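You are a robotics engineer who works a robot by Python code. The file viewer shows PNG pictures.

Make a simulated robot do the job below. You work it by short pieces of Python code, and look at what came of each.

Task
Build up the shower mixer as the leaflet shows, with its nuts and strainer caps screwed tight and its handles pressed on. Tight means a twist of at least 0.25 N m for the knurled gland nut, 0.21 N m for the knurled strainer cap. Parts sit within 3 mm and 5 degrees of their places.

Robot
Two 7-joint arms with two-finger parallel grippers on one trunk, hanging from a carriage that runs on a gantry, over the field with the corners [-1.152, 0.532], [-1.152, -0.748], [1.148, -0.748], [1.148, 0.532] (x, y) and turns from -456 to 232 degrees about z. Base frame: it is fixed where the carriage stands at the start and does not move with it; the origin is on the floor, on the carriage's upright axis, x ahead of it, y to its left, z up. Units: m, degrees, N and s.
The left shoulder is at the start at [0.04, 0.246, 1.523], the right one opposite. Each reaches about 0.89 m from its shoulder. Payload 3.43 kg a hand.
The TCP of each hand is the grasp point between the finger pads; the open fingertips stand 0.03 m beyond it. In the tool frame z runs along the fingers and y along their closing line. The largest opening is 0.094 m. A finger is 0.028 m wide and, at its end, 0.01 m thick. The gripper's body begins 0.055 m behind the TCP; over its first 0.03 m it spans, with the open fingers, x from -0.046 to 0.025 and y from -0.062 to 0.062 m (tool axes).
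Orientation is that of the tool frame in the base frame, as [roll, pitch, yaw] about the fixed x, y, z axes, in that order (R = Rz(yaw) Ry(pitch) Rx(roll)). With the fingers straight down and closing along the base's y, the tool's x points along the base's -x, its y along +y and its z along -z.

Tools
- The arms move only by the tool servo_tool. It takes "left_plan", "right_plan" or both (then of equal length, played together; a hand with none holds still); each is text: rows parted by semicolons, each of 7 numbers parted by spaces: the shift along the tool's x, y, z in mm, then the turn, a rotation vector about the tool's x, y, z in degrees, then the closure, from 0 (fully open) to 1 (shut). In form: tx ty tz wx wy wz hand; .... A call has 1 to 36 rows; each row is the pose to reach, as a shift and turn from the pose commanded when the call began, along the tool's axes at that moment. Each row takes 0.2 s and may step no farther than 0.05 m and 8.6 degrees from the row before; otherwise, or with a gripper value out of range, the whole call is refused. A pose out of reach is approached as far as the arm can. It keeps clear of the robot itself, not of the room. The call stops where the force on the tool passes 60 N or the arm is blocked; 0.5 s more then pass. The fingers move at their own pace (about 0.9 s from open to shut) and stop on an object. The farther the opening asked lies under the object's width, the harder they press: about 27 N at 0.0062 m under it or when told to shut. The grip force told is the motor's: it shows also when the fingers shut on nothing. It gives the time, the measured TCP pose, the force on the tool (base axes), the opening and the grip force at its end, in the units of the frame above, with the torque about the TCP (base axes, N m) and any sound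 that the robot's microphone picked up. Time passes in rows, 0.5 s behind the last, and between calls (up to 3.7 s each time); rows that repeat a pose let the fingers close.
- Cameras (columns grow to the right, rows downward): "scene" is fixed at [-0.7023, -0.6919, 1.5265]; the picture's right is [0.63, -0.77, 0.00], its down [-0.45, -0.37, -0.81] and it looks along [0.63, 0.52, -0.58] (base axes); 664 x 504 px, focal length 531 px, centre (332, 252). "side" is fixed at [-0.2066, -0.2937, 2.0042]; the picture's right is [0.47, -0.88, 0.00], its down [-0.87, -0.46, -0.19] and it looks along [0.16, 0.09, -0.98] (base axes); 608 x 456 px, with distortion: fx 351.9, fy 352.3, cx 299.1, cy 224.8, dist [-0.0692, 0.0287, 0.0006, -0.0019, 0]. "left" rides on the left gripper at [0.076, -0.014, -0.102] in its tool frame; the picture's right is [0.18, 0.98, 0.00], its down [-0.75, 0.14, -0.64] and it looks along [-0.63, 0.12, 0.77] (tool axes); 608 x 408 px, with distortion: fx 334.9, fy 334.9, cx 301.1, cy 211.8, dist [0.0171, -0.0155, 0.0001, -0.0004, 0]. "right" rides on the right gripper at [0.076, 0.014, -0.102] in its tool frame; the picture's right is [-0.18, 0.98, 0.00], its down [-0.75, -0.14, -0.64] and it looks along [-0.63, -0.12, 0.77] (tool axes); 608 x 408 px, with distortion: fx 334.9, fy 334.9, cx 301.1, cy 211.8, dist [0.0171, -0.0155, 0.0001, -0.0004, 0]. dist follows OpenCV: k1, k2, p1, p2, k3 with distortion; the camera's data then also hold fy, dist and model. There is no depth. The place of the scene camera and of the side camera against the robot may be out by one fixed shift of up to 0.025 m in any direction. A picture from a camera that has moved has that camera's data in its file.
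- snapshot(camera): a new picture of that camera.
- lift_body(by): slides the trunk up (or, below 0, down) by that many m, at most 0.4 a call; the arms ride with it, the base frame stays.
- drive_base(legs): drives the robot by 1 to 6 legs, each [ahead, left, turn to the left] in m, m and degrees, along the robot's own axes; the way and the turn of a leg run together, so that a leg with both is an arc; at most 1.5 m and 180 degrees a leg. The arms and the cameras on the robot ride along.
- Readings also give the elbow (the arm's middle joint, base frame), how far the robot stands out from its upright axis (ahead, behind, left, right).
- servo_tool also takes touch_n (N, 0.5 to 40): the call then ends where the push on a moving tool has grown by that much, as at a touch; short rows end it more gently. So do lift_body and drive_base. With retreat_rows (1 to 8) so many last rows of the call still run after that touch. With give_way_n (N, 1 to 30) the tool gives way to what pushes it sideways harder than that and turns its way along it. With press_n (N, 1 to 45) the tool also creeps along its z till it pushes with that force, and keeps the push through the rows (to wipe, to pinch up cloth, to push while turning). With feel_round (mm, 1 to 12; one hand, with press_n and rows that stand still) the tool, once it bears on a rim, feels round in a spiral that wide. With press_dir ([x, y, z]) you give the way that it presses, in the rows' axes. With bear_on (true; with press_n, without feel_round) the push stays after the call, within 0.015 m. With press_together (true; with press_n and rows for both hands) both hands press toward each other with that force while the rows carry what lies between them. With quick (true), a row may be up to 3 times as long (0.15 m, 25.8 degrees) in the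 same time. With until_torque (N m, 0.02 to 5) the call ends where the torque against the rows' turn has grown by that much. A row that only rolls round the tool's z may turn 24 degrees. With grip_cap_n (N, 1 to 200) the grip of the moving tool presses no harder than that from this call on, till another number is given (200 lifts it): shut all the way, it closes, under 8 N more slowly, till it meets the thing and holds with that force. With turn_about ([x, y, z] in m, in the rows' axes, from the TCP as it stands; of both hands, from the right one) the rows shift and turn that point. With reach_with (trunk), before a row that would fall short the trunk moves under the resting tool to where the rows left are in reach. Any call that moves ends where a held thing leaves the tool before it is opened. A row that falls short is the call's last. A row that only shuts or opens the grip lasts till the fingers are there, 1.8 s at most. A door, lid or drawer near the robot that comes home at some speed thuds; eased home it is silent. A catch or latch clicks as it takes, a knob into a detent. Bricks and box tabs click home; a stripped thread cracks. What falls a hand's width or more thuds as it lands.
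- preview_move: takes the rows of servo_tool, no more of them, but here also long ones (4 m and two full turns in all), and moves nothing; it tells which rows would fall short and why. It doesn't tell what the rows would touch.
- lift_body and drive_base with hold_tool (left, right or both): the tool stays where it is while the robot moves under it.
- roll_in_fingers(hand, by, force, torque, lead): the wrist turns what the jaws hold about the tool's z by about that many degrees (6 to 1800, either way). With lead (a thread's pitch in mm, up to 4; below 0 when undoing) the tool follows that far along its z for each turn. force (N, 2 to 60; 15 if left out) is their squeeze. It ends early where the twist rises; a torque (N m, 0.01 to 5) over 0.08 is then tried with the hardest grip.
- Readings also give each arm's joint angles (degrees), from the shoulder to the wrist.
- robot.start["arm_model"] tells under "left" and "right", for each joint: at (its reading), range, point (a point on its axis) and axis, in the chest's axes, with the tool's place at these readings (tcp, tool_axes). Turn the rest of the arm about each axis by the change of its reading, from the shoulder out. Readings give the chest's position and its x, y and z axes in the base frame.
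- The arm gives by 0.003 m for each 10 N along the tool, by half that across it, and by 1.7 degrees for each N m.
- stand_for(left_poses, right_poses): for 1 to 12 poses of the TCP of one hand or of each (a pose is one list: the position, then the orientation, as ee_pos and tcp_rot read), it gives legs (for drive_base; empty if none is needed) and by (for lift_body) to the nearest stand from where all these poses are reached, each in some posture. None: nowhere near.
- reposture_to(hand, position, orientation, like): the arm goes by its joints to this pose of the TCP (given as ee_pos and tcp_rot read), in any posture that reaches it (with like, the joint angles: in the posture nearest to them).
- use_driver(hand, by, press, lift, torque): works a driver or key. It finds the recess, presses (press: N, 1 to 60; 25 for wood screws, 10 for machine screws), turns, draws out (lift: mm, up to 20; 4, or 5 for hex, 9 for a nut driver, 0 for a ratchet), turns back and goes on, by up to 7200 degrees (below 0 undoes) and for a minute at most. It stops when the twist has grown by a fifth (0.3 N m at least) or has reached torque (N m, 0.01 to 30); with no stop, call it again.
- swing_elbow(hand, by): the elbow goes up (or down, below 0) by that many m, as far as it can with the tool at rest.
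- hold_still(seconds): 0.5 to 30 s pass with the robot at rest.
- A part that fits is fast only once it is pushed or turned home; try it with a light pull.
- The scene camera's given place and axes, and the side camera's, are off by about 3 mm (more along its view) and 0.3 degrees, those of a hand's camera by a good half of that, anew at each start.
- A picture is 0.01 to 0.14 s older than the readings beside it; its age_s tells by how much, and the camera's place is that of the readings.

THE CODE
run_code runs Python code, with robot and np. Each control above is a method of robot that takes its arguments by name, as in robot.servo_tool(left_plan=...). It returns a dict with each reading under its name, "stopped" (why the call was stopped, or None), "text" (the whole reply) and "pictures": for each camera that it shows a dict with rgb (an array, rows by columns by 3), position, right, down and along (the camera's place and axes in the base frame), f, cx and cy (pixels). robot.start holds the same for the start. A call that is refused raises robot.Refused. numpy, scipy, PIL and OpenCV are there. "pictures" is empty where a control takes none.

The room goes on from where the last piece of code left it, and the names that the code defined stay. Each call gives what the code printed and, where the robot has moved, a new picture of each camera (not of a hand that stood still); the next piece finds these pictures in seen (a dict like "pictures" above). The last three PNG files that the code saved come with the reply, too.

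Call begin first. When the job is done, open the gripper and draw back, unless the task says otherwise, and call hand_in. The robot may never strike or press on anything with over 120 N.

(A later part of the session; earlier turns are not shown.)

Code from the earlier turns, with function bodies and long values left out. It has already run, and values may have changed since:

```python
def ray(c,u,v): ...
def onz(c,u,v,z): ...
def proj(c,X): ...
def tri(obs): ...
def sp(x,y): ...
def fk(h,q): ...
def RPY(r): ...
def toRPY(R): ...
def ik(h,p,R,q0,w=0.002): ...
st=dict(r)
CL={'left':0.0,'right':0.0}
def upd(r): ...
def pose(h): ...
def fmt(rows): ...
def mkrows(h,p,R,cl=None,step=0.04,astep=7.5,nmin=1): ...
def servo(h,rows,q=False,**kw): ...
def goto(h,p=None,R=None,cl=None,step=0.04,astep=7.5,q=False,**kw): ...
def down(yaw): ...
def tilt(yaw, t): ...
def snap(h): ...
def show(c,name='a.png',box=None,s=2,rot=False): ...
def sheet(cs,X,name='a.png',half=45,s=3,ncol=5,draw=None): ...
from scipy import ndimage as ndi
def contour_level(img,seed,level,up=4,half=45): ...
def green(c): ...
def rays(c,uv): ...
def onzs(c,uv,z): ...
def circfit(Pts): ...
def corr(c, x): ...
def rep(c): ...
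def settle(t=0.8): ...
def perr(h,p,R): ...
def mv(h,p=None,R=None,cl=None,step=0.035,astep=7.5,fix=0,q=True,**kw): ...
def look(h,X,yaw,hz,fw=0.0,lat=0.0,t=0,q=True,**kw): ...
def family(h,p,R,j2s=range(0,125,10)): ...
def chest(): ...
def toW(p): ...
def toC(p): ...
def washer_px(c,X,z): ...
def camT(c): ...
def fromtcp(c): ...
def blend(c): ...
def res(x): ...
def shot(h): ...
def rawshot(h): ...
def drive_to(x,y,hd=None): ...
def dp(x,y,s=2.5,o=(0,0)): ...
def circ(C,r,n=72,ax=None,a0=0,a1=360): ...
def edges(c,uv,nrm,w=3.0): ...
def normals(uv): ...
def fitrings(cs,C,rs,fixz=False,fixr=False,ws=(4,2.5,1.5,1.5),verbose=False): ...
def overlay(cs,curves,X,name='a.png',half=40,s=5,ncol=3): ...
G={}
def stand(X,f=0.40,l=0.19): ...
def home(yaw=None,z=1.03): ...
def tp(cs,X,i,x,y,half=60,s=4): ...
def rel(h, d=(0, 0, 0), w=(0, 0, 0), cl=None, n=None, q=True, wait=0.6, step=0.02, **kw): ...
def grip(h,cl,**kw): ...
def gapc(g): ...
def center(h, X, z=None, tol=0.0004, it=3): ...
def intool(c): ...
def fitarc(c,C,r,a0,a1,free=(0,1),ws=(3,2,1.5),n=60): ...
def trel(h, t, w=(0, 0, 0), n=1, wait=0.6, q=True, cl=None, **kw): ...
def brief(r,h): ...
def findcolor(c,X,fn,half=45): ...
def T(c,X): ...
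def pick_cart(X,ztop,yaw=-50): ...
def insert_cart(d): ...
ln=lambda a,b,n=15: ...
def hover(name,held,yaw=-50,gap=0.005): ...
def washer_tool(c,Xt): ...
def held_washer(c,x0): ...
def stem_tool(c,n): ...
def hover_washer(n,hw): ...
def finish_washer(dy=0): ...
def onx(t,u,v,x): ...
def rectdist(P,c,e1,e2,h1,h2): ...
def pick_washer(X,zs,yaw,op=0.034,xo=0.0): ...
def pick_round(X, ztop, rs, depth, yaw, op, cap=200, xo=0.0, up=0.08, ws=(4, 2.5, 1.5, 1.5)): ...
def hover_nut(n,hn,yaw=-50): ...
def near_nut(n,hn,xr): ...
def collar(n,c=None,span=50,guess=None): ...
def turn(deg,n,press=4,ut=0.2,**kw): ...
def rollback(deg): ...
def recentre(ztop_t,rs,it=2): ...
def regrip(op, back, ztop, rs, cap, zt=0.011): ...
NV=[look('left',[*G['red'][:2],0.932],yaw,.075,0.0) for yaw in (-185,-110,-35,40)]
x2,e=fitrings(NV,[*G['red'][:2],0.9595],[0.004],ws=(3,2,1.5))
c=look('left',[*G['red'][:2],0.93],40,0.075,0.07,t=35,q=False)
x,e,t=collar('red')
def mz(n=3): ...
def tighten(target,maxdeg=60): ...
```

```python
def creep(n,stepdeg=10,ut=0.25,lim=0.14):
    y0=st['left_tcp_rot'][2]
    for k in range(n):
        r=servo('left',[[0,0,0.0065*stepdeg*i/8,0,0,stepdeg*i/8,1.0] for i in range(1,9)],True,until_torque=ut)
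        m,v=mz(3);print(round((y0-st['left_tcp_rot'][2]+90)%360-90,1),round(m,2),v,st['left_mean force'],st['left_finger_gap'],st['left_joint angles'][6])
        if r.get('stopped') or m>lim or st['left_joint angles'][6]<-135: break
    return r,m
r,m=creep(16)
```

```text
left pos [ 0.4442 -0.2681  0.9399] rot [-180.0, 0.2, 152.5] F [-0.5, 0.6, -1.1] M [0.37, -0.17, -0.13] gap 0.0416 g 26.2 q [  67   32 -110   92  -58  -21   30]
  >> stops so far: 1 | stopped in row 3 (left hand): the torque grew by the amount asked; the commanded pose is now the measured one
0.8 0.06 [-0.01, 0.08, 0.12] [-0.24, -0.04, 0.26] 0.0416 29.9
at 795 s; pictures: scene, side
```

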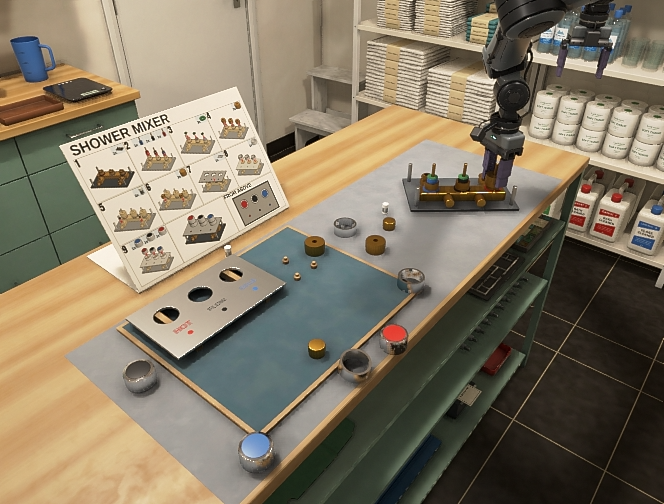

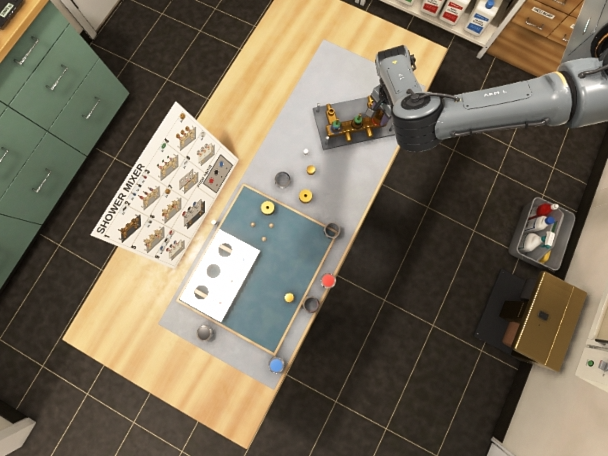

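```python
M=[]
for i in range(10): settle(0.5);M.append(st['left_moment'])
print(np.array(M).T)
grip('left',1.0,grip_cap_n=14)
def creep(n,stepdeg=4,lim=0.15,ns=3):
    y0=st['left_tcp_rot'][2]
    for k in range(n):
        r=servo('left',[[0,0,0.0065*stepdeg*i/3,0,0,stepdeg*i/3,1.0] for i in range(1,4)],True)
        m,v=mz(ns);print(round((y0-st['left_tcp_rot'][2]+90)%360-90,1),round(m,2),v,st['left_mean force'],st['left_finger_gap'],st['left_joint angles'][6])
        if r.get('stopped') or m>lim or st['left_joint angles'][6]<-135: break
    return r,m
r,m=creep(25)
```

```text
[[-0.43  0.    0.34  0.44  0.14 -0.32 -0.42 -0.24  0.25  0.4 ]
 [ 0.24  0.15 -0.09 -0.25 -0.21  0.09  0.24  0.26  0.01 -0.17]
 [ 0.04 -0.07 -0.08 -0.01  0.07  0.09  0.06  0.   -0.06 -0.02]]
gap 0.0417 force 14.1 [-0.16, 0.05, -0.09]
3.7 0.06 [0.07, 0.04, 0.07] [-2.22, -1.72, 0.35] 0.0417 26.5
7.8 0.05 [0.06, 0.05, 0.04] [-0.26, -0.02, -0.17] 0.0417 22.8
12.0 0.06 [0.16, 0.03, -0.01] [-0.74, 0.8, 0.0] 0.0418 18.8
15.8 0.02 [0.05, -0.07, 0.09] [-0.07, -0.01, 0.22] 0.0417 15.4
20.0 0.01 [0.12, -0.05, -0.05] [0.11, -0.02, 0.22] 0.0413 11.5
24.2 0.05 [0.06, 0.04, 0.06] [-0.02, 0.13, 0.48] 0.0416 7.7
28.1 0.06 [0.06, 0.08, 0.03] [-0.28, -0.31, 0.03] 0.0411 4.1
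32.1 0.02 [-0.01, 0.01, 0.06] [-0.02, -0.4, -0.1] 0.0401 0.3
35.8 -0.03 [-0.04, 0.01, -0.07] [-2.24, -1.65, 0.15] 0.0393 -3.3
40.1 0.01 [-0.05, -0.01, 0.08] [-2.14, -0.73, -0.05] 0.0389 -6.4
43.7 0.05 [0.15, -0.04, 0.04] [-2.62, -2.34, -0.18] 0.0389 -9.7
47.9 0.05 [0.03, 0.08, 0.05] [-3.88, -0.52, 0.05] 0.0389 -13.5
51.9 0.09 [0.18, 0.06, 0.03] [-0.12, -0.5, 0.21] 0.0389 -17.3
55.7 0.08 [0.16, 0.07, 0.01] [-1.49, 1.65, 0.14] 0.0386 -20.4
59.7 0.18 [0.22, 0.18, 0.14] [-0.02, -0.47, 0.02] 0.039 -24.3
at 837 s; pictures: scene, left, side
```

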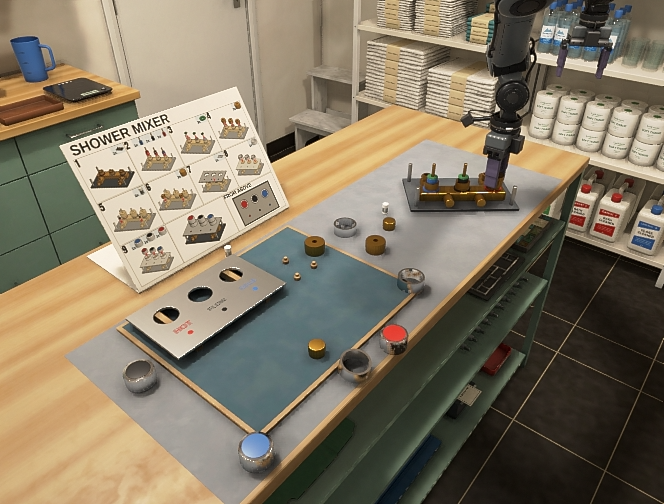

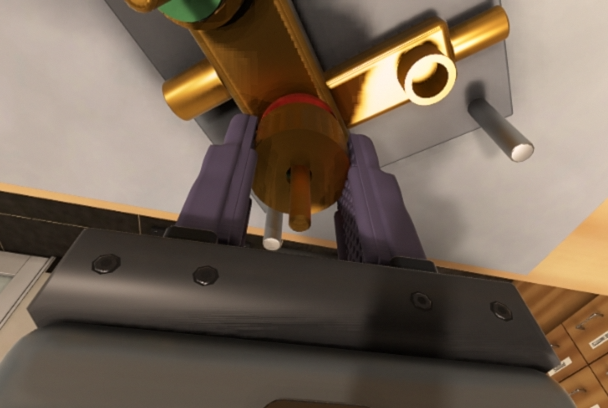

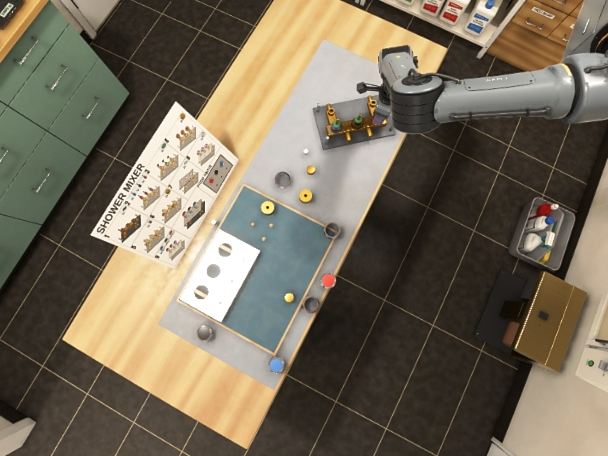

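```python
grip('left',1.0,grip_cap_n=200)
print(mz(6))
r,m=creep(8,stepdeg=2,lim=0.33,ns=6)
```

```text
gap 0.0386 force 25.7 [0.2, -0.25, -0.12]
(0.018333333333333337, [0.1, -0.03, 0.06, -0.11, 0.05, 0.04])
2.2 0.1 [0.13, 0.06, -0.05, 0.11, 0.22, 0.12] [-2.96, -1.78, 0.36] 0.0386 -26.3
3.9 0.09 [0.25, -0.03, 0.02, 0.04, 0.02, 0.23] [-2.54, -2.03, 0.44] 0.0386 -27.8
6.0 0.08 [0.23, 0.01, 0.13, 0.13, 0.11, -0.11] [-2.34, -1.59, 0.25] 0.0386 -29.7
8.1 0.14 [0.3, 0.16, 0.0, 0.15, 0.18, 0.02] [-2.5, -1.16, -0.12] 0.0386 -31.6
10.0 0.07 [0.23, 0.16, 0.08, -0.09, -0.07, 0.12] [-1.95, -0.42, -0.04] 0.0386 -33.4
12.1 0.09 [0.24, 0.24, 0.1, 0.11, -0.05, -0.09] [-2.1, -1.6, 0.55] 0.0386 -35.2
14.0 0.15 [0.15, 0.18, 0.24, 0.1, 0.15, 0.1] [-1.86, -1.93, 0.17] 0.0386 -37.1
16.0 0.14 [0.27, 0.27, 0.02, 0.18, -0.01, 0.13] [-2.3, -1.78, 0.39] 0.0386 -38.9
at 872 s; pictures: scene, left, side
```

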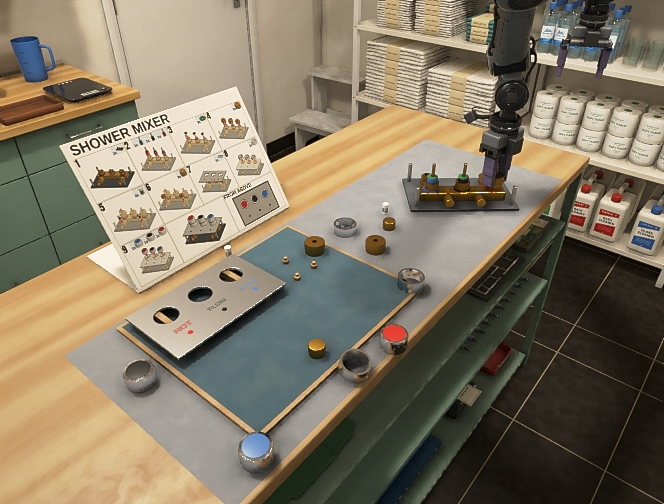

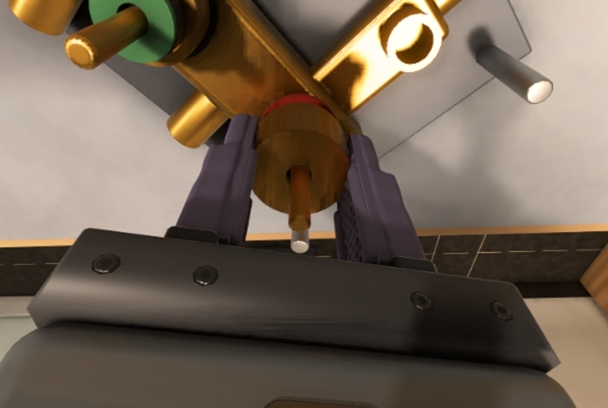

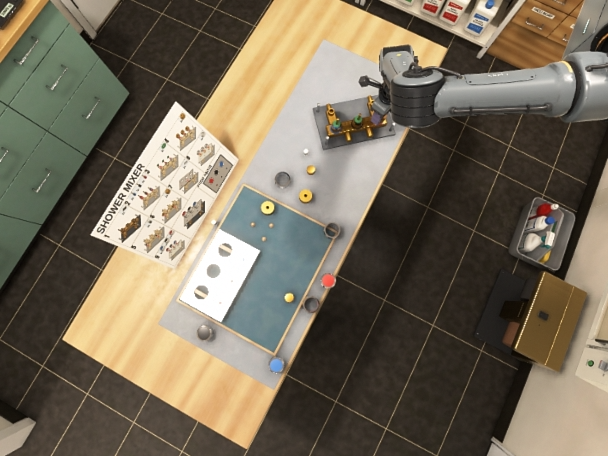

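```python
r,m=creep(14,stepdeg=4,lim=0.33,ns=6)
```

```text
4.1 0.03 [0.1, 0.03, 0.03, -0.08, -0.07, 0.14] [-2.49, -1.05, -0.37] 0.0386 -42.3
8.0 0.16 [0.31, 0.08, 0.16, 0.22, 0.17, 0.01] [-1.98, -1.84, 0.05] 0.0386 -47.0
12.0 0.16 [0.37, 0.17, 0.18, 0.13, 0.07, 0.03] [-1.4, -0.64, -0.6] 0.0386 -50.8
16.0 0.17 [0.41, 0.22, 0.09, 0.09, 0.07, 0.16] [-2.32, -0.96, -0.25] 0.0386 -54.4
19.8 0.12 [0.19, 0.19, 0.01, 0.24, 0.07, 0.05] [-2.72, -1.12, 0.11] 0.0386 -57.7
24.0 0.17 [0.37, 0.07, 0.21, 0.07, 0.29, 0.03] [-2.31, -0.74, 0.25] 0.0386 -62.3
28.0 0.23 [0.39, 0.37, 0.24, 0.01, 0.11, 0.23] [-2.47, -0.84, 0.01] 0.0386 -66.0
31.9 0.18 [0.26, 0.15, 0.13, 0.17, 0.2, 0.18] [-1.48, 1.55, -0.27] 0.0386 -69.7
35.9 0.21 [0.35, 0.24, 0.24, 0.17, 0.12, 0.17] [-0.37, 0.04, 0.15] 0.039 -74.7
39.6 0.23 [0.35, 0.29, 0.22, 0.16, 0.18, 0.21] [0.64, 0.29, -0.15] 0.0392 -78.1
43.9 0.27 [0.39, 0.3, 0.27, 0.25, 0.22, 0.22] [-2.07, 2.56, 0.01] 0.0395 -81.9
47.5 0.26 [0.48, 0.31, 0.27, 0.16, 0.18, 0.18] [-2.55, 2.37, 0.28] 0.0398 -85.2
51.8 0.25 [0.34, 0.3, 0.27, 0.19, 0.16, 0.22] [-0.18, 0.44, 0.14] 0.0399 -90.7
55.8 0.22 [0.22, 0.22, 0.2, 0.21, 0.26, 0.24] [-2.67, -0.35, -2.72] 0.0406 -94.2
at 928 s; pictures: scene, left, side
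```

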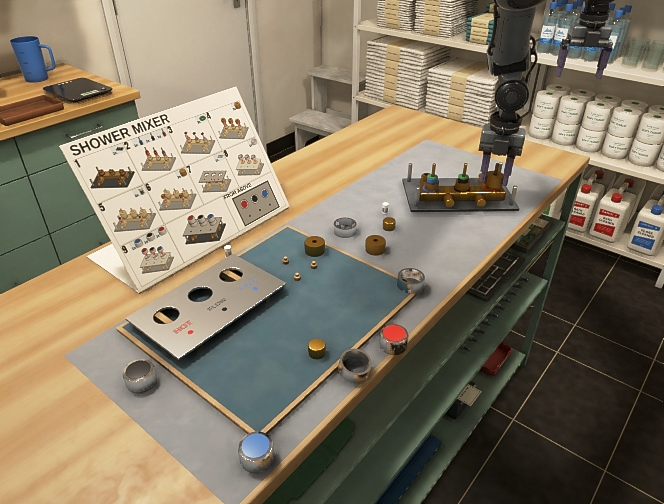

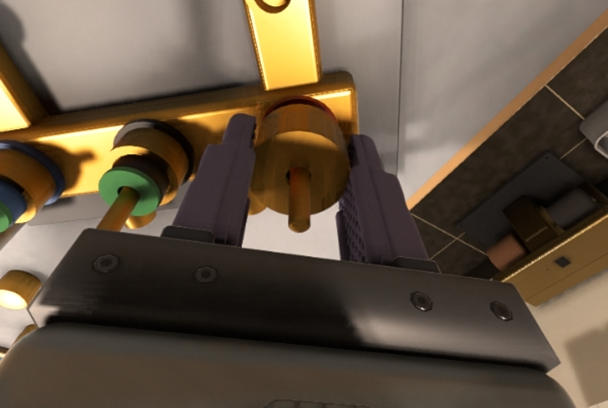

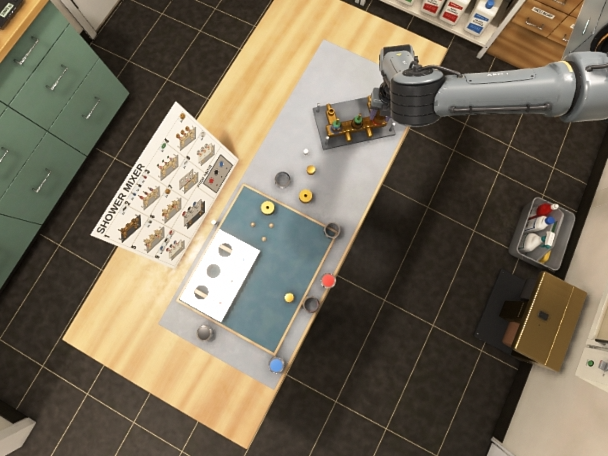

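```python
servo('left',[[0]*6+[gapc(0.054)]]*2,True);settle(0.5)
rollback(120)
recentre(pose('left')[0][2]-0.930,[0.0203,0.0052])
r=robot.roll_in_fingers(hand='left',by=90,force=27,torque=0.35,lead=2);upd(r);print(r['text'])
```

```text
recentre [ 0.0005 -0.0007  0.0128] 0.3072157645030326
time: 946.2
left_ee_pos: [0.4446, -0.2696, 0.9416]
left_tcp_rot: [-180.0, 0.2, 118.4]
left_wrist_force: [-0.2, 0.2, -0.8]
left_mean force: [-0.15, 0.17, -0.07]
left_moment: [0.04, 0.0, -0.04]
left_finger_gap: 0.0635
left_gripper_force: 0.0
left_joint angles: [62.1, 33.0, -103.0, 91.6, -61.5, -23.8, -7.2]
left_elbow: [0.2065, -0.3675, 1.3401]
right_ee_pos: [0.8816, -0.2787, 1.0926]
right_tcp_rot: [-179.9, -0.1, 29.8]
right_wrist_force: [-0.1, -1.0, 0.4]
right_mean force: [-0.06, -0.15, 0.18]
right_moment: [-0.01, 0.01, -0.01]
right_finger_gap: 0.0941
right_gripper_force: 0.0
right_joint angles: [94.1, 52.5, -120.6, 118.2, -64.4, -10.5, 33.6]
right_elbow: [1.1113, -0.3913, 1.4873]
trunk travel left (down, up): [-0.639, 0.142]
robot x, y, heading: [0.6195, -0.6635, 90.4]
stands out: [0.488, 0.094, 0.482, 0.578]
chest position: [0.616, -0.6633, 1.4854]
chest axes: [[-0.0122, 0.9999, 0.0], [-0.9999, -0.0122, 0.0], [0.0, 0.0, 1.0]]
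stops so far: 1
fingers rolled: 21.0
strokes: 2
stopped: the twist at the wrist rose to the torque asked for
at 946 s; pictures: scene, left, side
```

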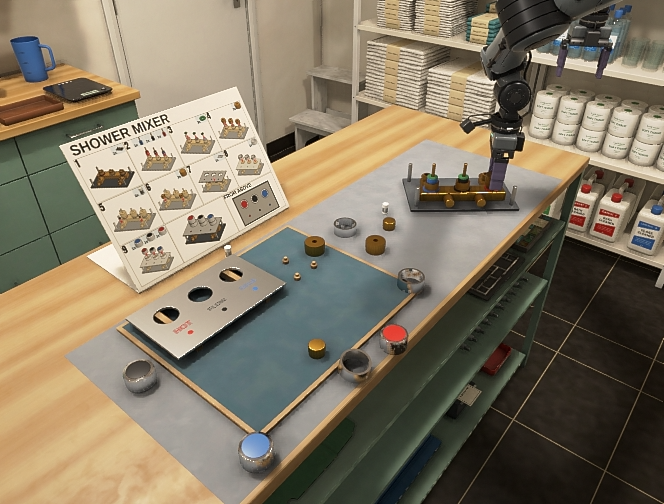

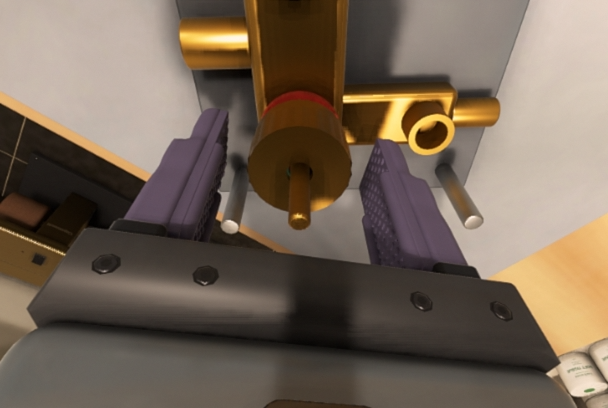

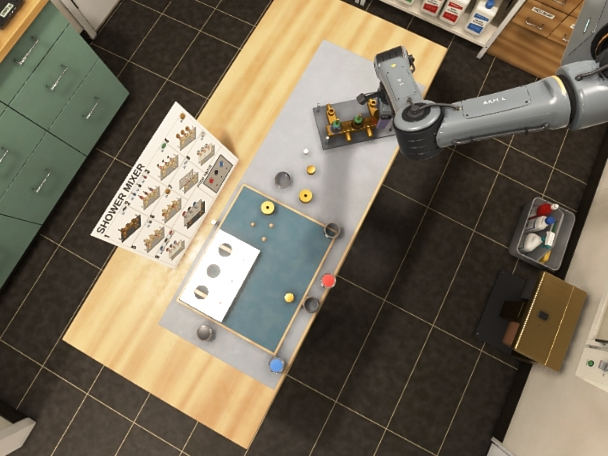

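```python
recentre(pose('left')[0][2]-0.930,[0.0203,0.0052])
grip('left',1.0,grip_cap_n=200);print(mz(4))
def probe(n,stepdeg=2,ns=3,lim=0.5):
    out=[]
    for k in range(n):
        r=servo('left',[[0,0,0,0,0,stepdeg*i/2,1.0] for i in (1,2)],True);m0=st['left_moment'][2]
        m,v=mz(ns);out.append([m0]+v);print(st['left_tcp_rot'][2],m0,v,st['left_moment'][:2],st['left_finger_gap'],[l for l in r['text'].split('\n') if any(w in l.lower() for w in('sound','heard','crack','click'))])
        if np.mean([m0]+v[:1])>lim: break
    print(np.mean(out,0))
probe(6)
```

```text
recentre [ 0.0006 -0.0011  0.0116] 0.3922135992979596
gap 0.0384 force 26.9 [-0.29, -0.55, 0.27]
(0.0625, [0.05, 0.08, 0.08, 0.04])
116.6 0.73 [0.59, 0.31, 0.1] [-0.14, 0.45] 0.0384 []
[0.73 0.59 0.31 0.1 ]
at 954 s; pictures: scene, left, side
```

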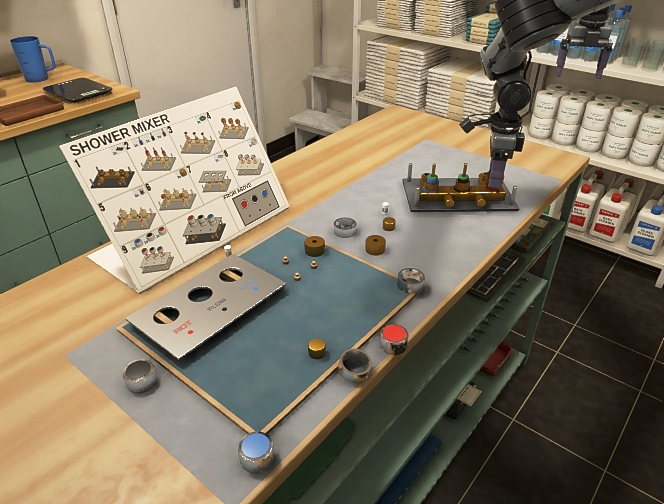

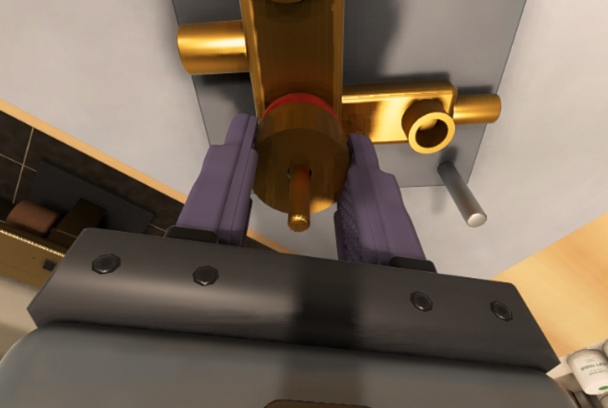

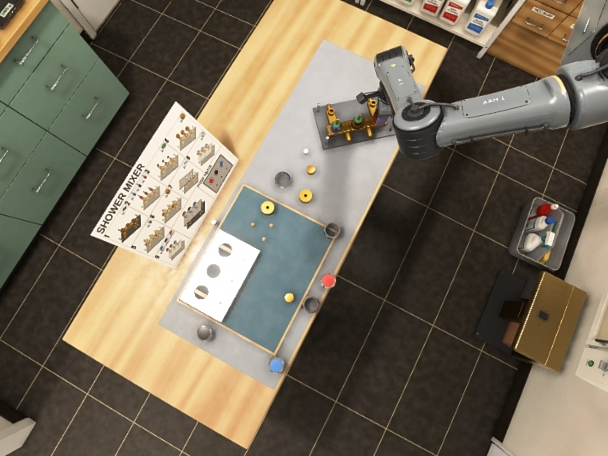

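```python
grip('left',gapc(0.06));rel('left',[0,0,0.075])
def survey_body(names,yaws=(40,-50,-140)):
    cs=[look('left',G['black']+[0,0,0.03],yaw,.095,0.0) for yaw in yaws]
    for n in names:
        k=[c for c in cs if proj(c,G[n])[1]>35]
        x,e=fitrings(k,[*G[n][:2],0.9595],[0.0038],ws=(3,2,1.5));print(n,'tip',x,e,'was',G[n+'_tip'])
    return cs
grip('left',0.0)
cs=survey_body(['red','black','blue'],(-140,-50,40))
x,e=fitrings(cs,[*G['red'][:2],0.930],[0.0206]);print('nut',x,e)
show(cs[2],'a.png',box=(0,0,608,260),s=2.5)
home(-50,1.04)
N2=np.array([0.094,-0.170,0.8855])
stand(N2,l=0.2)
V=[look('left',N2,yaw,.10,0.0) for yaw in (30,-50)]
def findtop(cs,X,rs,rad=0.012):
    # coarse grid search on edge strength, then refine
    best=None
    for dx in np.arange(-rad,rad+1e-6,0.002):
        for dy in np.arange(-rad,rad+1e-6,0.002):
            s_=0
            for c in cs:
                if '_g' not in c:
                    f=ndi.gaussian_filter(c['rgb'].astype(np.float32),(1.5,1.5,0));c['_g']=np.sqrt(np.sqrt((np.gradient(f,axis=0)**2+np.gradient(f,axis=1)**2).sum(-1)))
                for r_ in rs:
                    uv=proj(c,circ([X[0]+dx,X[1]+dy,X[2]],r_,36));s_+=ndi.map_coordinates(c['_g'],[uv[:,1],uv[:,0]],order=1).mean()
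            if best is None or s_>best[0]: best=(s_,dx,dy)
    return fitrings(cs,[X[0]+best[1],X[1]+best[2],X[2]],rs,fixz=True,fixr=True)
x,e=findtop(V,N2,[0.0206,0.0052]);print(x,e);Nx=x
overlay(V,[circ(x[:3],x[3],48),circ(x[:3],x[4],16)],N2,'c.png',half=60,s=4)
```

```text
gap 0.0595 force 0.0 [0.45, -0.15, 0.26]
gap 0.0938 force 0.0 [0.04, -0.2, -0.27]
red tip [ 0.4432 -0.2678  0.9601  0.0027] 0.21761309835523987 was [ 0.4435 -0.2673  0.9603]
black tip [ 0.3945 -0.2111  0.9606  0.0035] 0.30718217963904915 was [ 0.395  -0.2116  0.9583]
blue tip [ 0.3455 -0.1541  0.9604  0.0029] 0.15413176235838771 was [ 0.3455 -0.1541  0.9589]
nut [ 0.4427 -0.2673  0.9316  0.0209] 0.2485122062868278
at [0.2922, -0.5669, 91.1]
[ 0.0909 -0.1723  0.8855  0.0206  0.0052] 0.21724157573157868
at 984 s; pictures: scene, right, left, side, a.png, c.png
```

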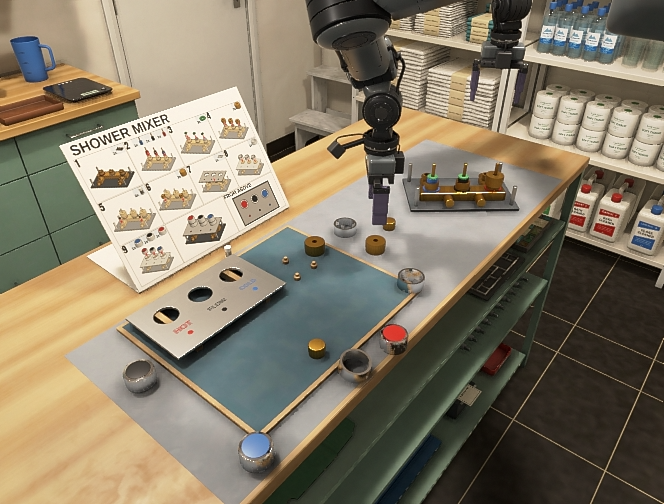

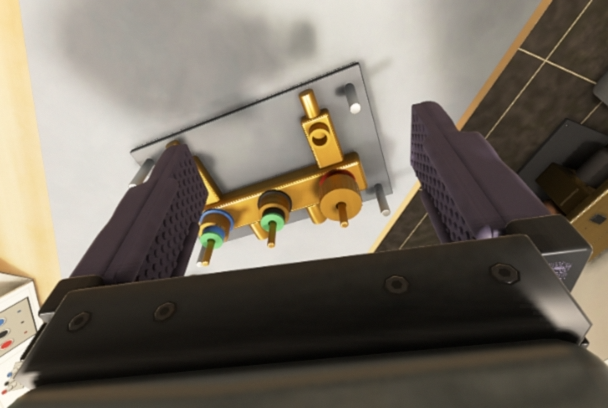

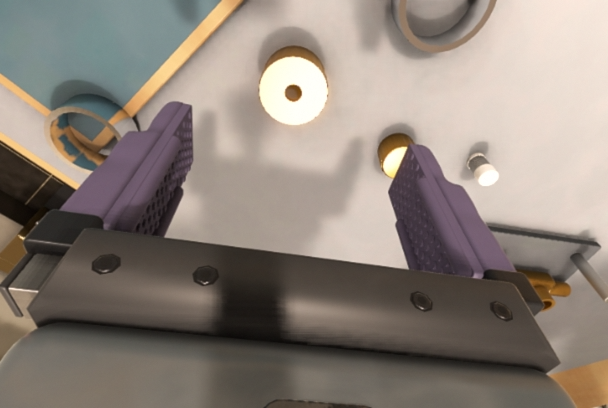

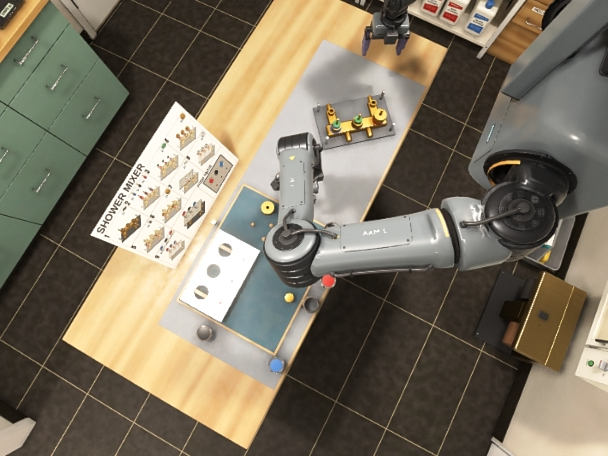

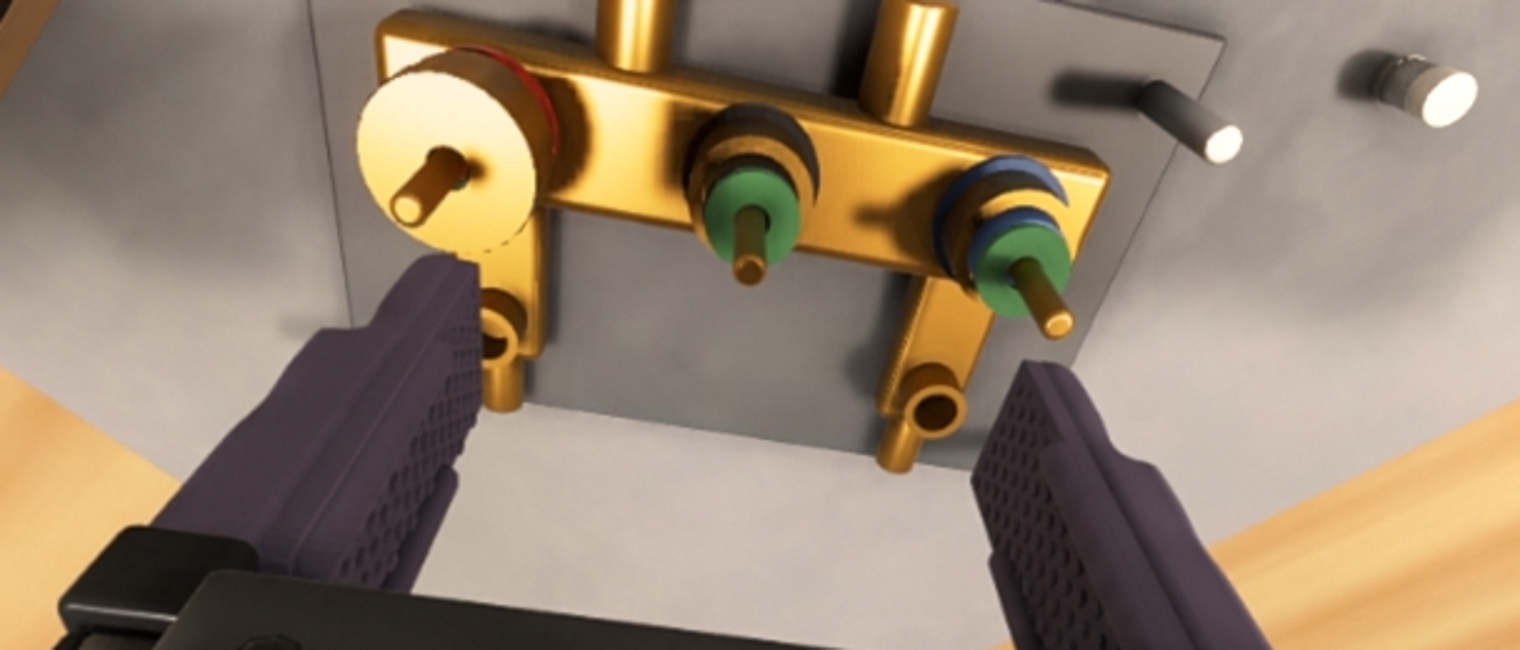

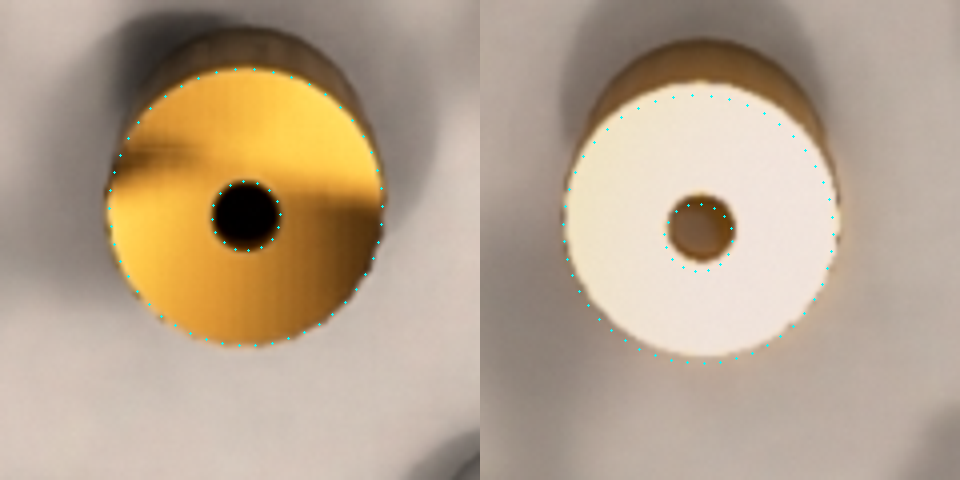

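```python
hn=pick_round(Nx,0.8855,[0.0204,0.0052],0.019,-50,0.054)
home(-50,1.04)
stand(G['black'],l=0.17)
def hover_nut(n,hn,yaw=-50):
    X=G[n+'_tip']
    mv('left',[X[0],X[1],1.04],down(yaw))
    c=shot('left');t=intool(c);Xs=T(c,[*G[n][:2],0.9155])
    xr,e=fitarc(t,Xs,0.017,-90,90);print(Xs,xr,e)
    assert np.linalg.norm(xr[:2]-Xs[:2])<0.002
    return xr
xr=hover_nut('black',hn)
d=near_nut('black',hn,xr);print(d,collar('black')[0])
```

```text
top in tool [ 0.0025 -0.0008  0.048   0.0204  0.0052] 0.2471049173361875
[-0.0007 -0.0003  0.0091  0.0204  0.0052] 0.1744464992287898 [ 0.0886 -0.1706  0.8945]
gap 0.0387 force 26.7 [-0.2, 0.39, 0.06]
held [ 0.0004 -0.0012  0.0088  0.0204  0.0052] 0.22415965037536134
at [0.5786, -0.6134, 91.0]
[0.0014 0.0011 0.1231] [0.0011 0.0015 0.1231 0.017 ] 0.09926667430922222
[-0.0003 -0.0008  0.0658] [-0.0005 -0.0013  0.0658  0.017 ] 0.0
[-0.875  -0.0731 56.94  ] [-0.0012 -0.0011  0.0874  0.0195]
at 1008 s; pictures: scene, right, left, side, c.png, a.png
```

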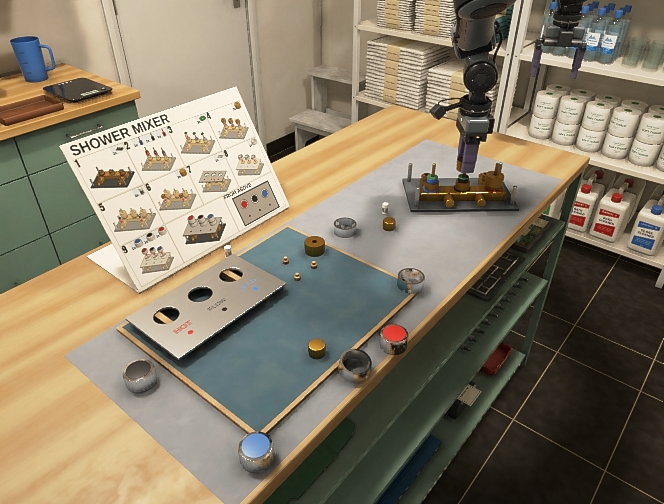

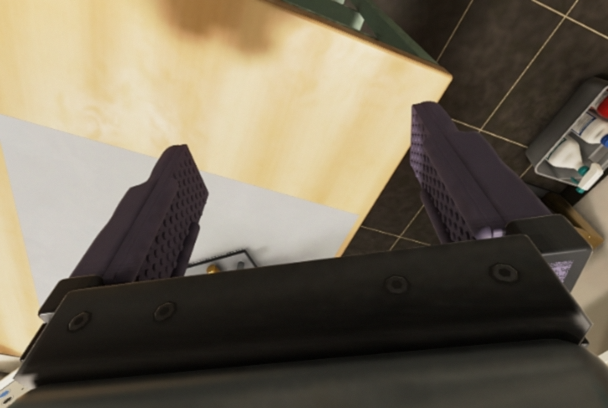

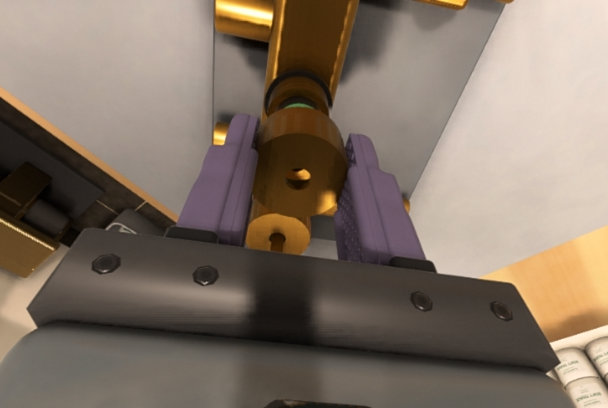

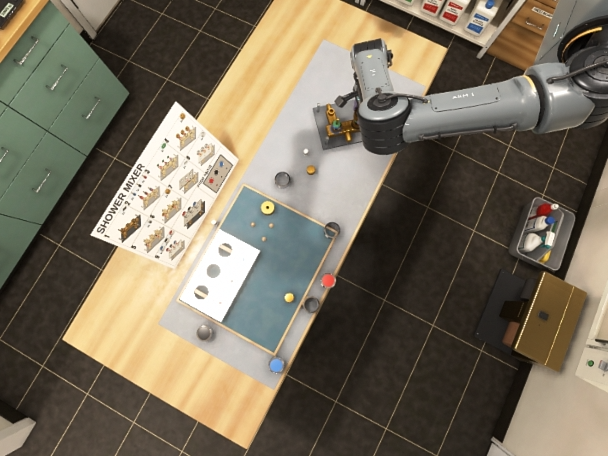

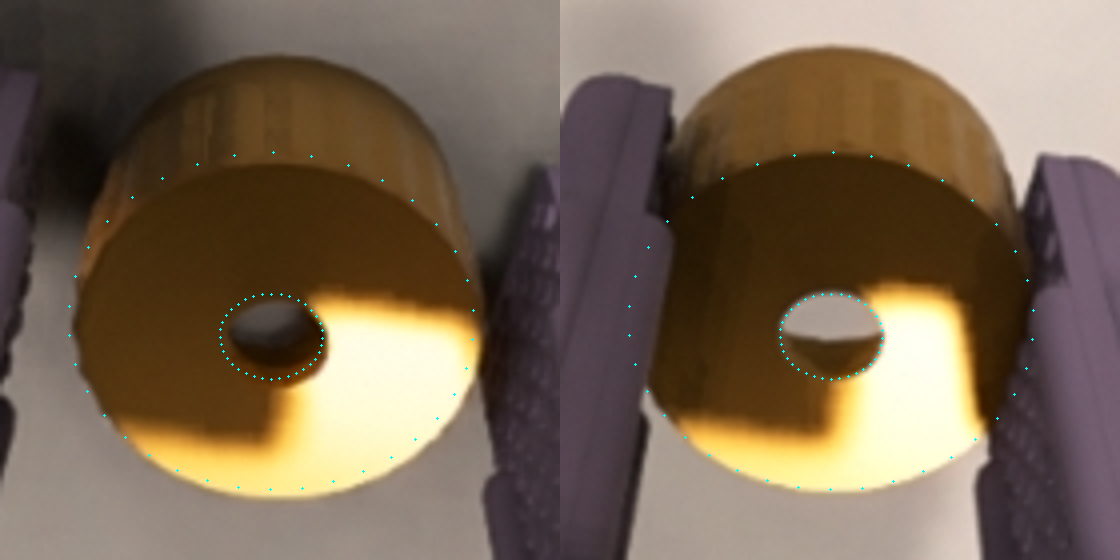

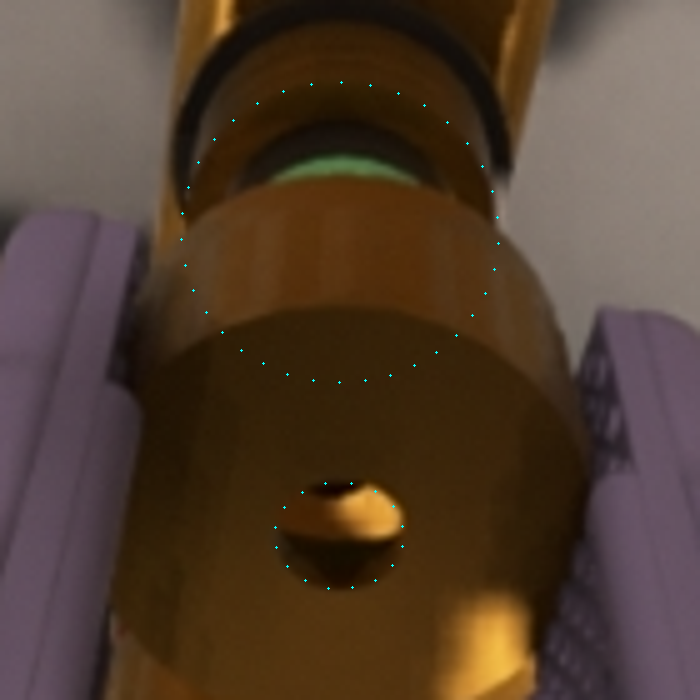

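```python
def seat_nut(n,hn,d):
    trel('left',[d[0],d[1],3])
    r=trel('left',[0,0,16],n=12,touch_n=2.5);print('nut top',st['left_ee_pos'][2]-hn[2],st['left_mean force'])
    if r.get('stopped'): return False
    r=trel('left',[0,0,(pose('left')[0][2]-hn[2]-0.9445)*1000],n=6,touch_n=3)
    for i in range(3):
        x,e,t=collar(n);dd=(x[:2]-hn[:2])*1000;print('offset',dd,e)
        if np.linalg.norm(dd)<0.45: break
        trel('left',[dd[0]*0.7,dd[1]*0.7,0])
    r=servo('left',[[0,0,0,0,0,0,1.0]]*10,press_n=4);settle()
    print('nut top',st['left_ee_pos'][2]-hn[2],st['left_mean force'])
    x,e,t=collar(n);print(x,e)
    overlay([t],[circ(x[:3],.0195,36)],[0,0,.03],'a.png',half=80,s=5)
    return st['left_ee_pos'][2]-hn[2]<0.939
print(seat_nut('black',hn,[-1.0,0,0]))
```

```text
nut top 0.9546744644253065 [0.18, -0.06, -0.86]
offset [-0.7793  0.2375] 0.0
offset [1.0461 0.9992] 0.0
offset [ 0.3316 -2.0737] 0.0
left pos [ 0.3944 -0.2106  0.9506] rot [-179.9, -0.2, 130.2] F [0.1, -0.3, 2.5] M [-0.05, 0.03, -0.02] gap 0.0387 g 26.8 q [  69   32 -112   93  -58  -19    8]
  >> stops so far: 1
nut top 0.9417744644253064 [-0.25, -0.91, 3.19]
[-0.0001 -0.002   0.0571  0.0195] 0.0
False
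at 1021 s; pictures: scene, left, side, a.png
```

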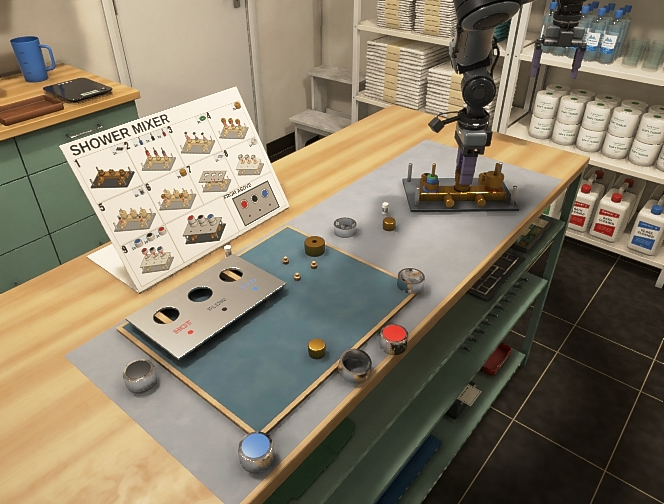

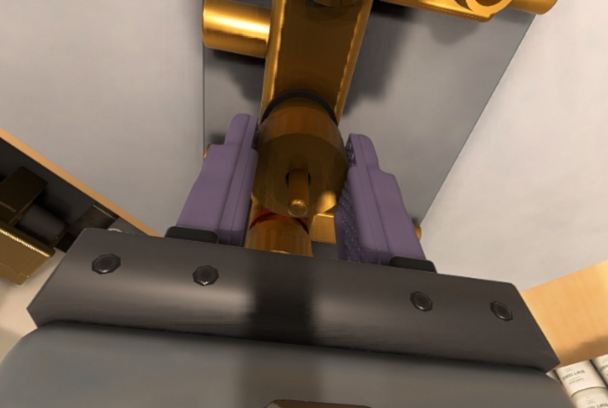

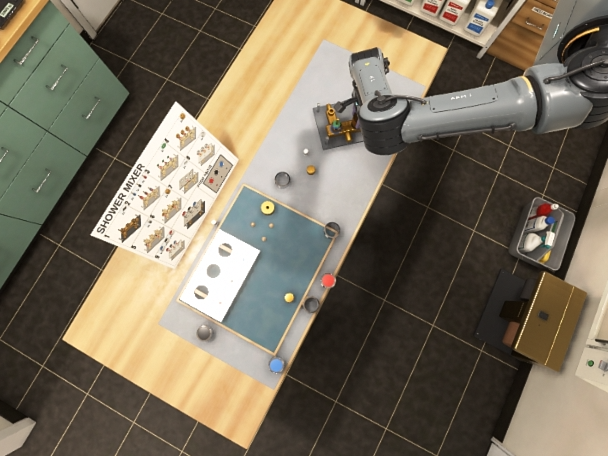

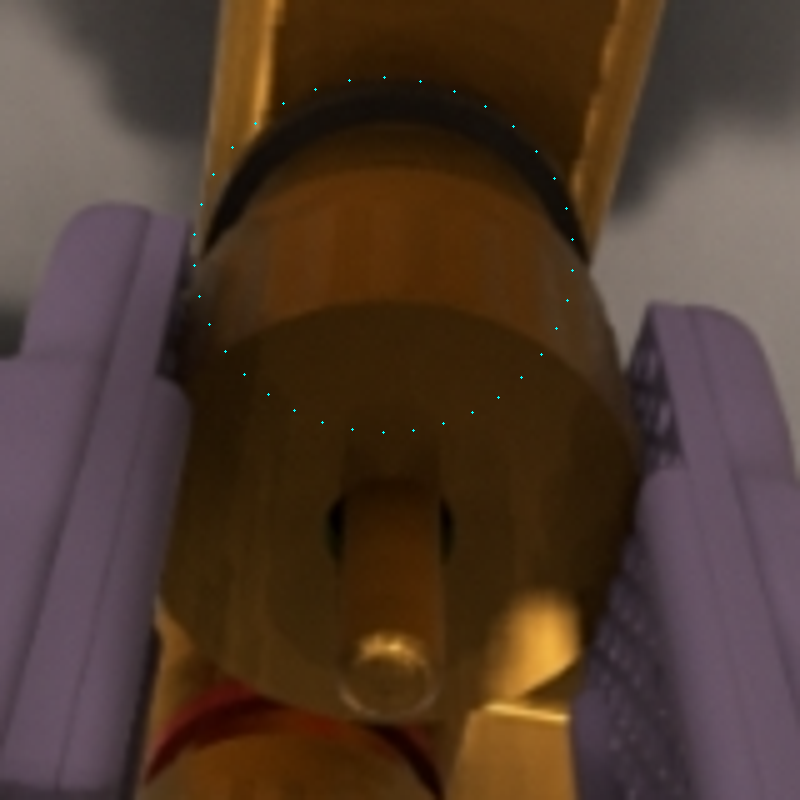

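```python
r=servo('left',[[0,0,0,0,0,0,1.0]]*4,press_n=5,feel_round=2);settle()
print('nut top',st['left_ee_pos'][2]-hn[2],st['left_mean force'])
c=shot('left');overlay([intool(c)],[],[0,0,.03],'a.png',half=80,s=5)
```

```text
left pos [ 0.3936 -0.2103  0.9459] rot [179.9, 0.2, 128.8] F [-2.4, 0.8, 0.0] M [0.04, -0.04, -0.01] gap 0.0387 g 26.8 q [  68   32 -111   92  -58  -19    6]
  >> the left tool went since the first touch: [-0.0008, 0.0008, -0.0043] | stops so far: 1 | stopped in row 4 (left hand): it sank and bears again, or is held from two sides; the commanded pose is now the measured one
nut top 0.9370744644253064 [-2.42, 0.98, 0.66]
at 1034 s; pictures: scene, left, side, a.png
```

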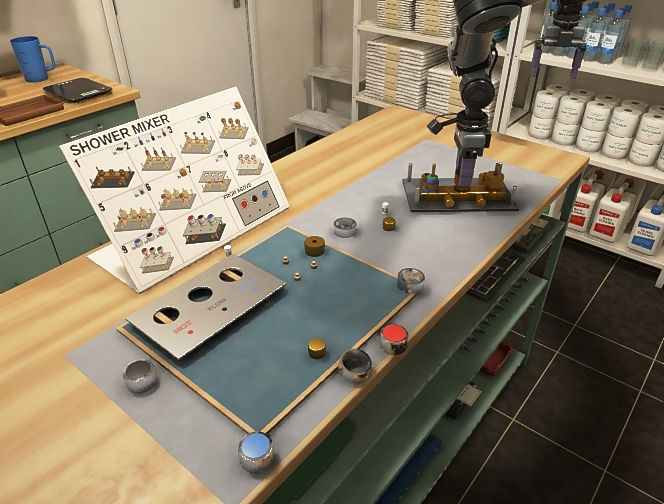

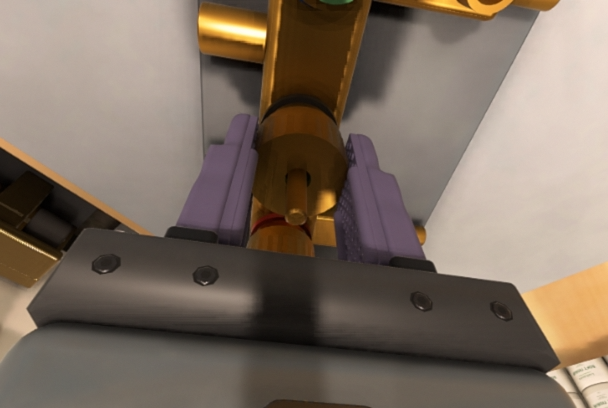

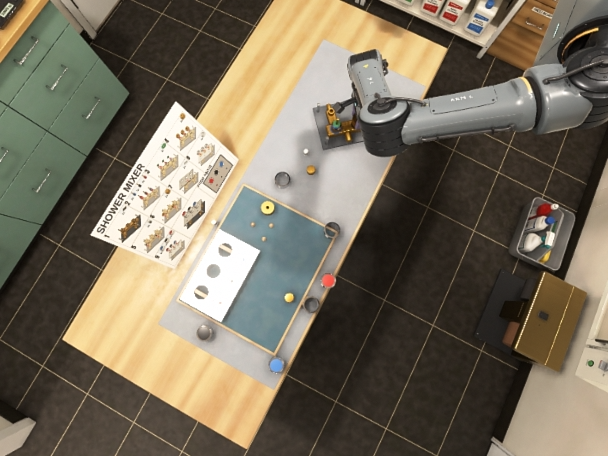

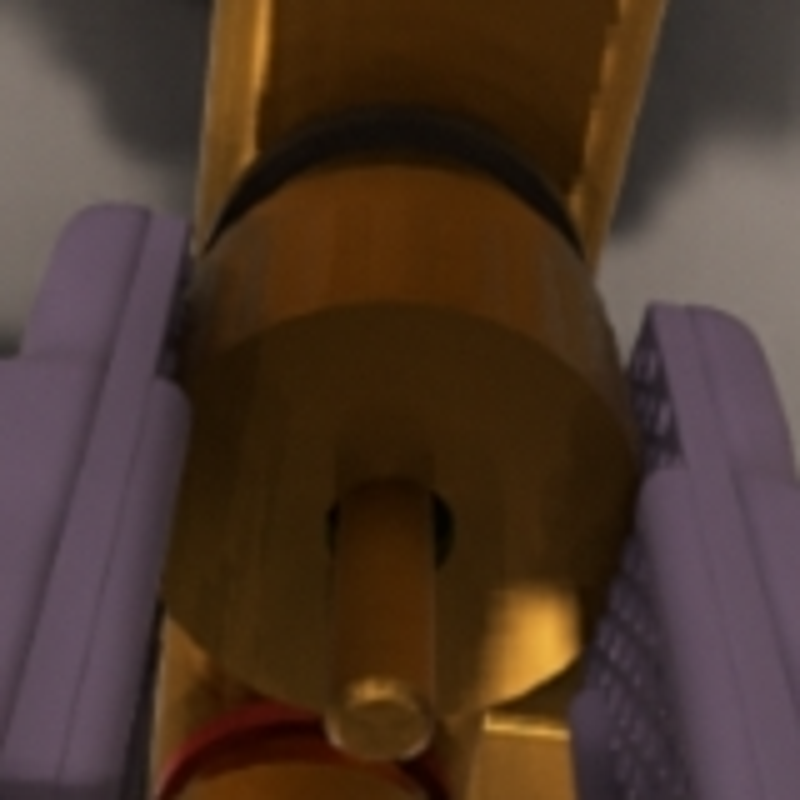

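```python
def roll(by,force=15,torque=0.35,lead=2):
    r=robot.roll_in_fingers(hand='left',by=by,force=force,torque=torque,lead=lead);upd(r);CL['left']=gapc(st['left_finger_gap']);brief(r,'left');return r
for i in range(3):
    r=turn(45,9,ut=0.3)
    if r.get('stopped'): break
servo('left',[[0]*6+[gapc(0.052)]]*2,True);settle(0.5)
rollback(140)
recentre(pose('left')[0][2]-0.9365,[0.0203,0.0052])
r=roll(720)
c=shot('left');overlay([intool(c)],[],[0,0,.03],'a.png',half=80,s=5)
```

```text
left pos [ 0.3953 -0.2099  0.9462] rot [-180.0, 0.2, 84.1] F [-2.0, 1.1, 2.7] M [-0.01, 0.04, 0.03] gap 0.0387 g 26.9 q [  73   30 -119   93  -53  -16  -36]
  >> stops so far: 1
turned 45.0 z 0.9462 F [-1.81, 1.52, 2.69] M [-0.01, 0.01, 0.04]
left pos [ 0.3949 -0.21    0.9468] rot [-180.0, 0.2, 38.9] F [-0.7, -0.1, 3.7] M [0.02, 0.02, 0.02] gap 0.0387 g 27.2 q [  79   26 -128   94  -48  -13  -76]
  >> stops so far: 1
turned 45.0 z 0.9468 F [-0.5, -0.04, 3.72] M [0.0, -0.02, 0.04]
left pos [ 0.3954 -0.2093  0.9467] rot [179.9, 0.1, -5.9] F [1.1, -1.7, 0.8] M [0.03, 0.05, 0.05] gap 0.0387 g 27.0 q [  84   22 -136   95  -42   -9 -116]
  >> stops so far: 1
turned 44.7 z 0.9467 F [1.36, -2.13, 0.56] M [0.01, 0.02, -0.01]
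recentre [-0.0003 -0.001   0.0097] 0.2302268622007491
left pos [ 0.395  -0.211   0.9421] rot [180.0, -0.1, -46.8] F [0.9, 0.1, -0.3] M [0.03, 0.01, -0.01] gap 0.0607 g 0.1 q [  71   31 -116   92  -55  -17 -168]
  >> stops so far: 1 | fingers rolled: 720.0 | strokes: 5
at 1092 s; pictures: scene, left, side, a.png
```

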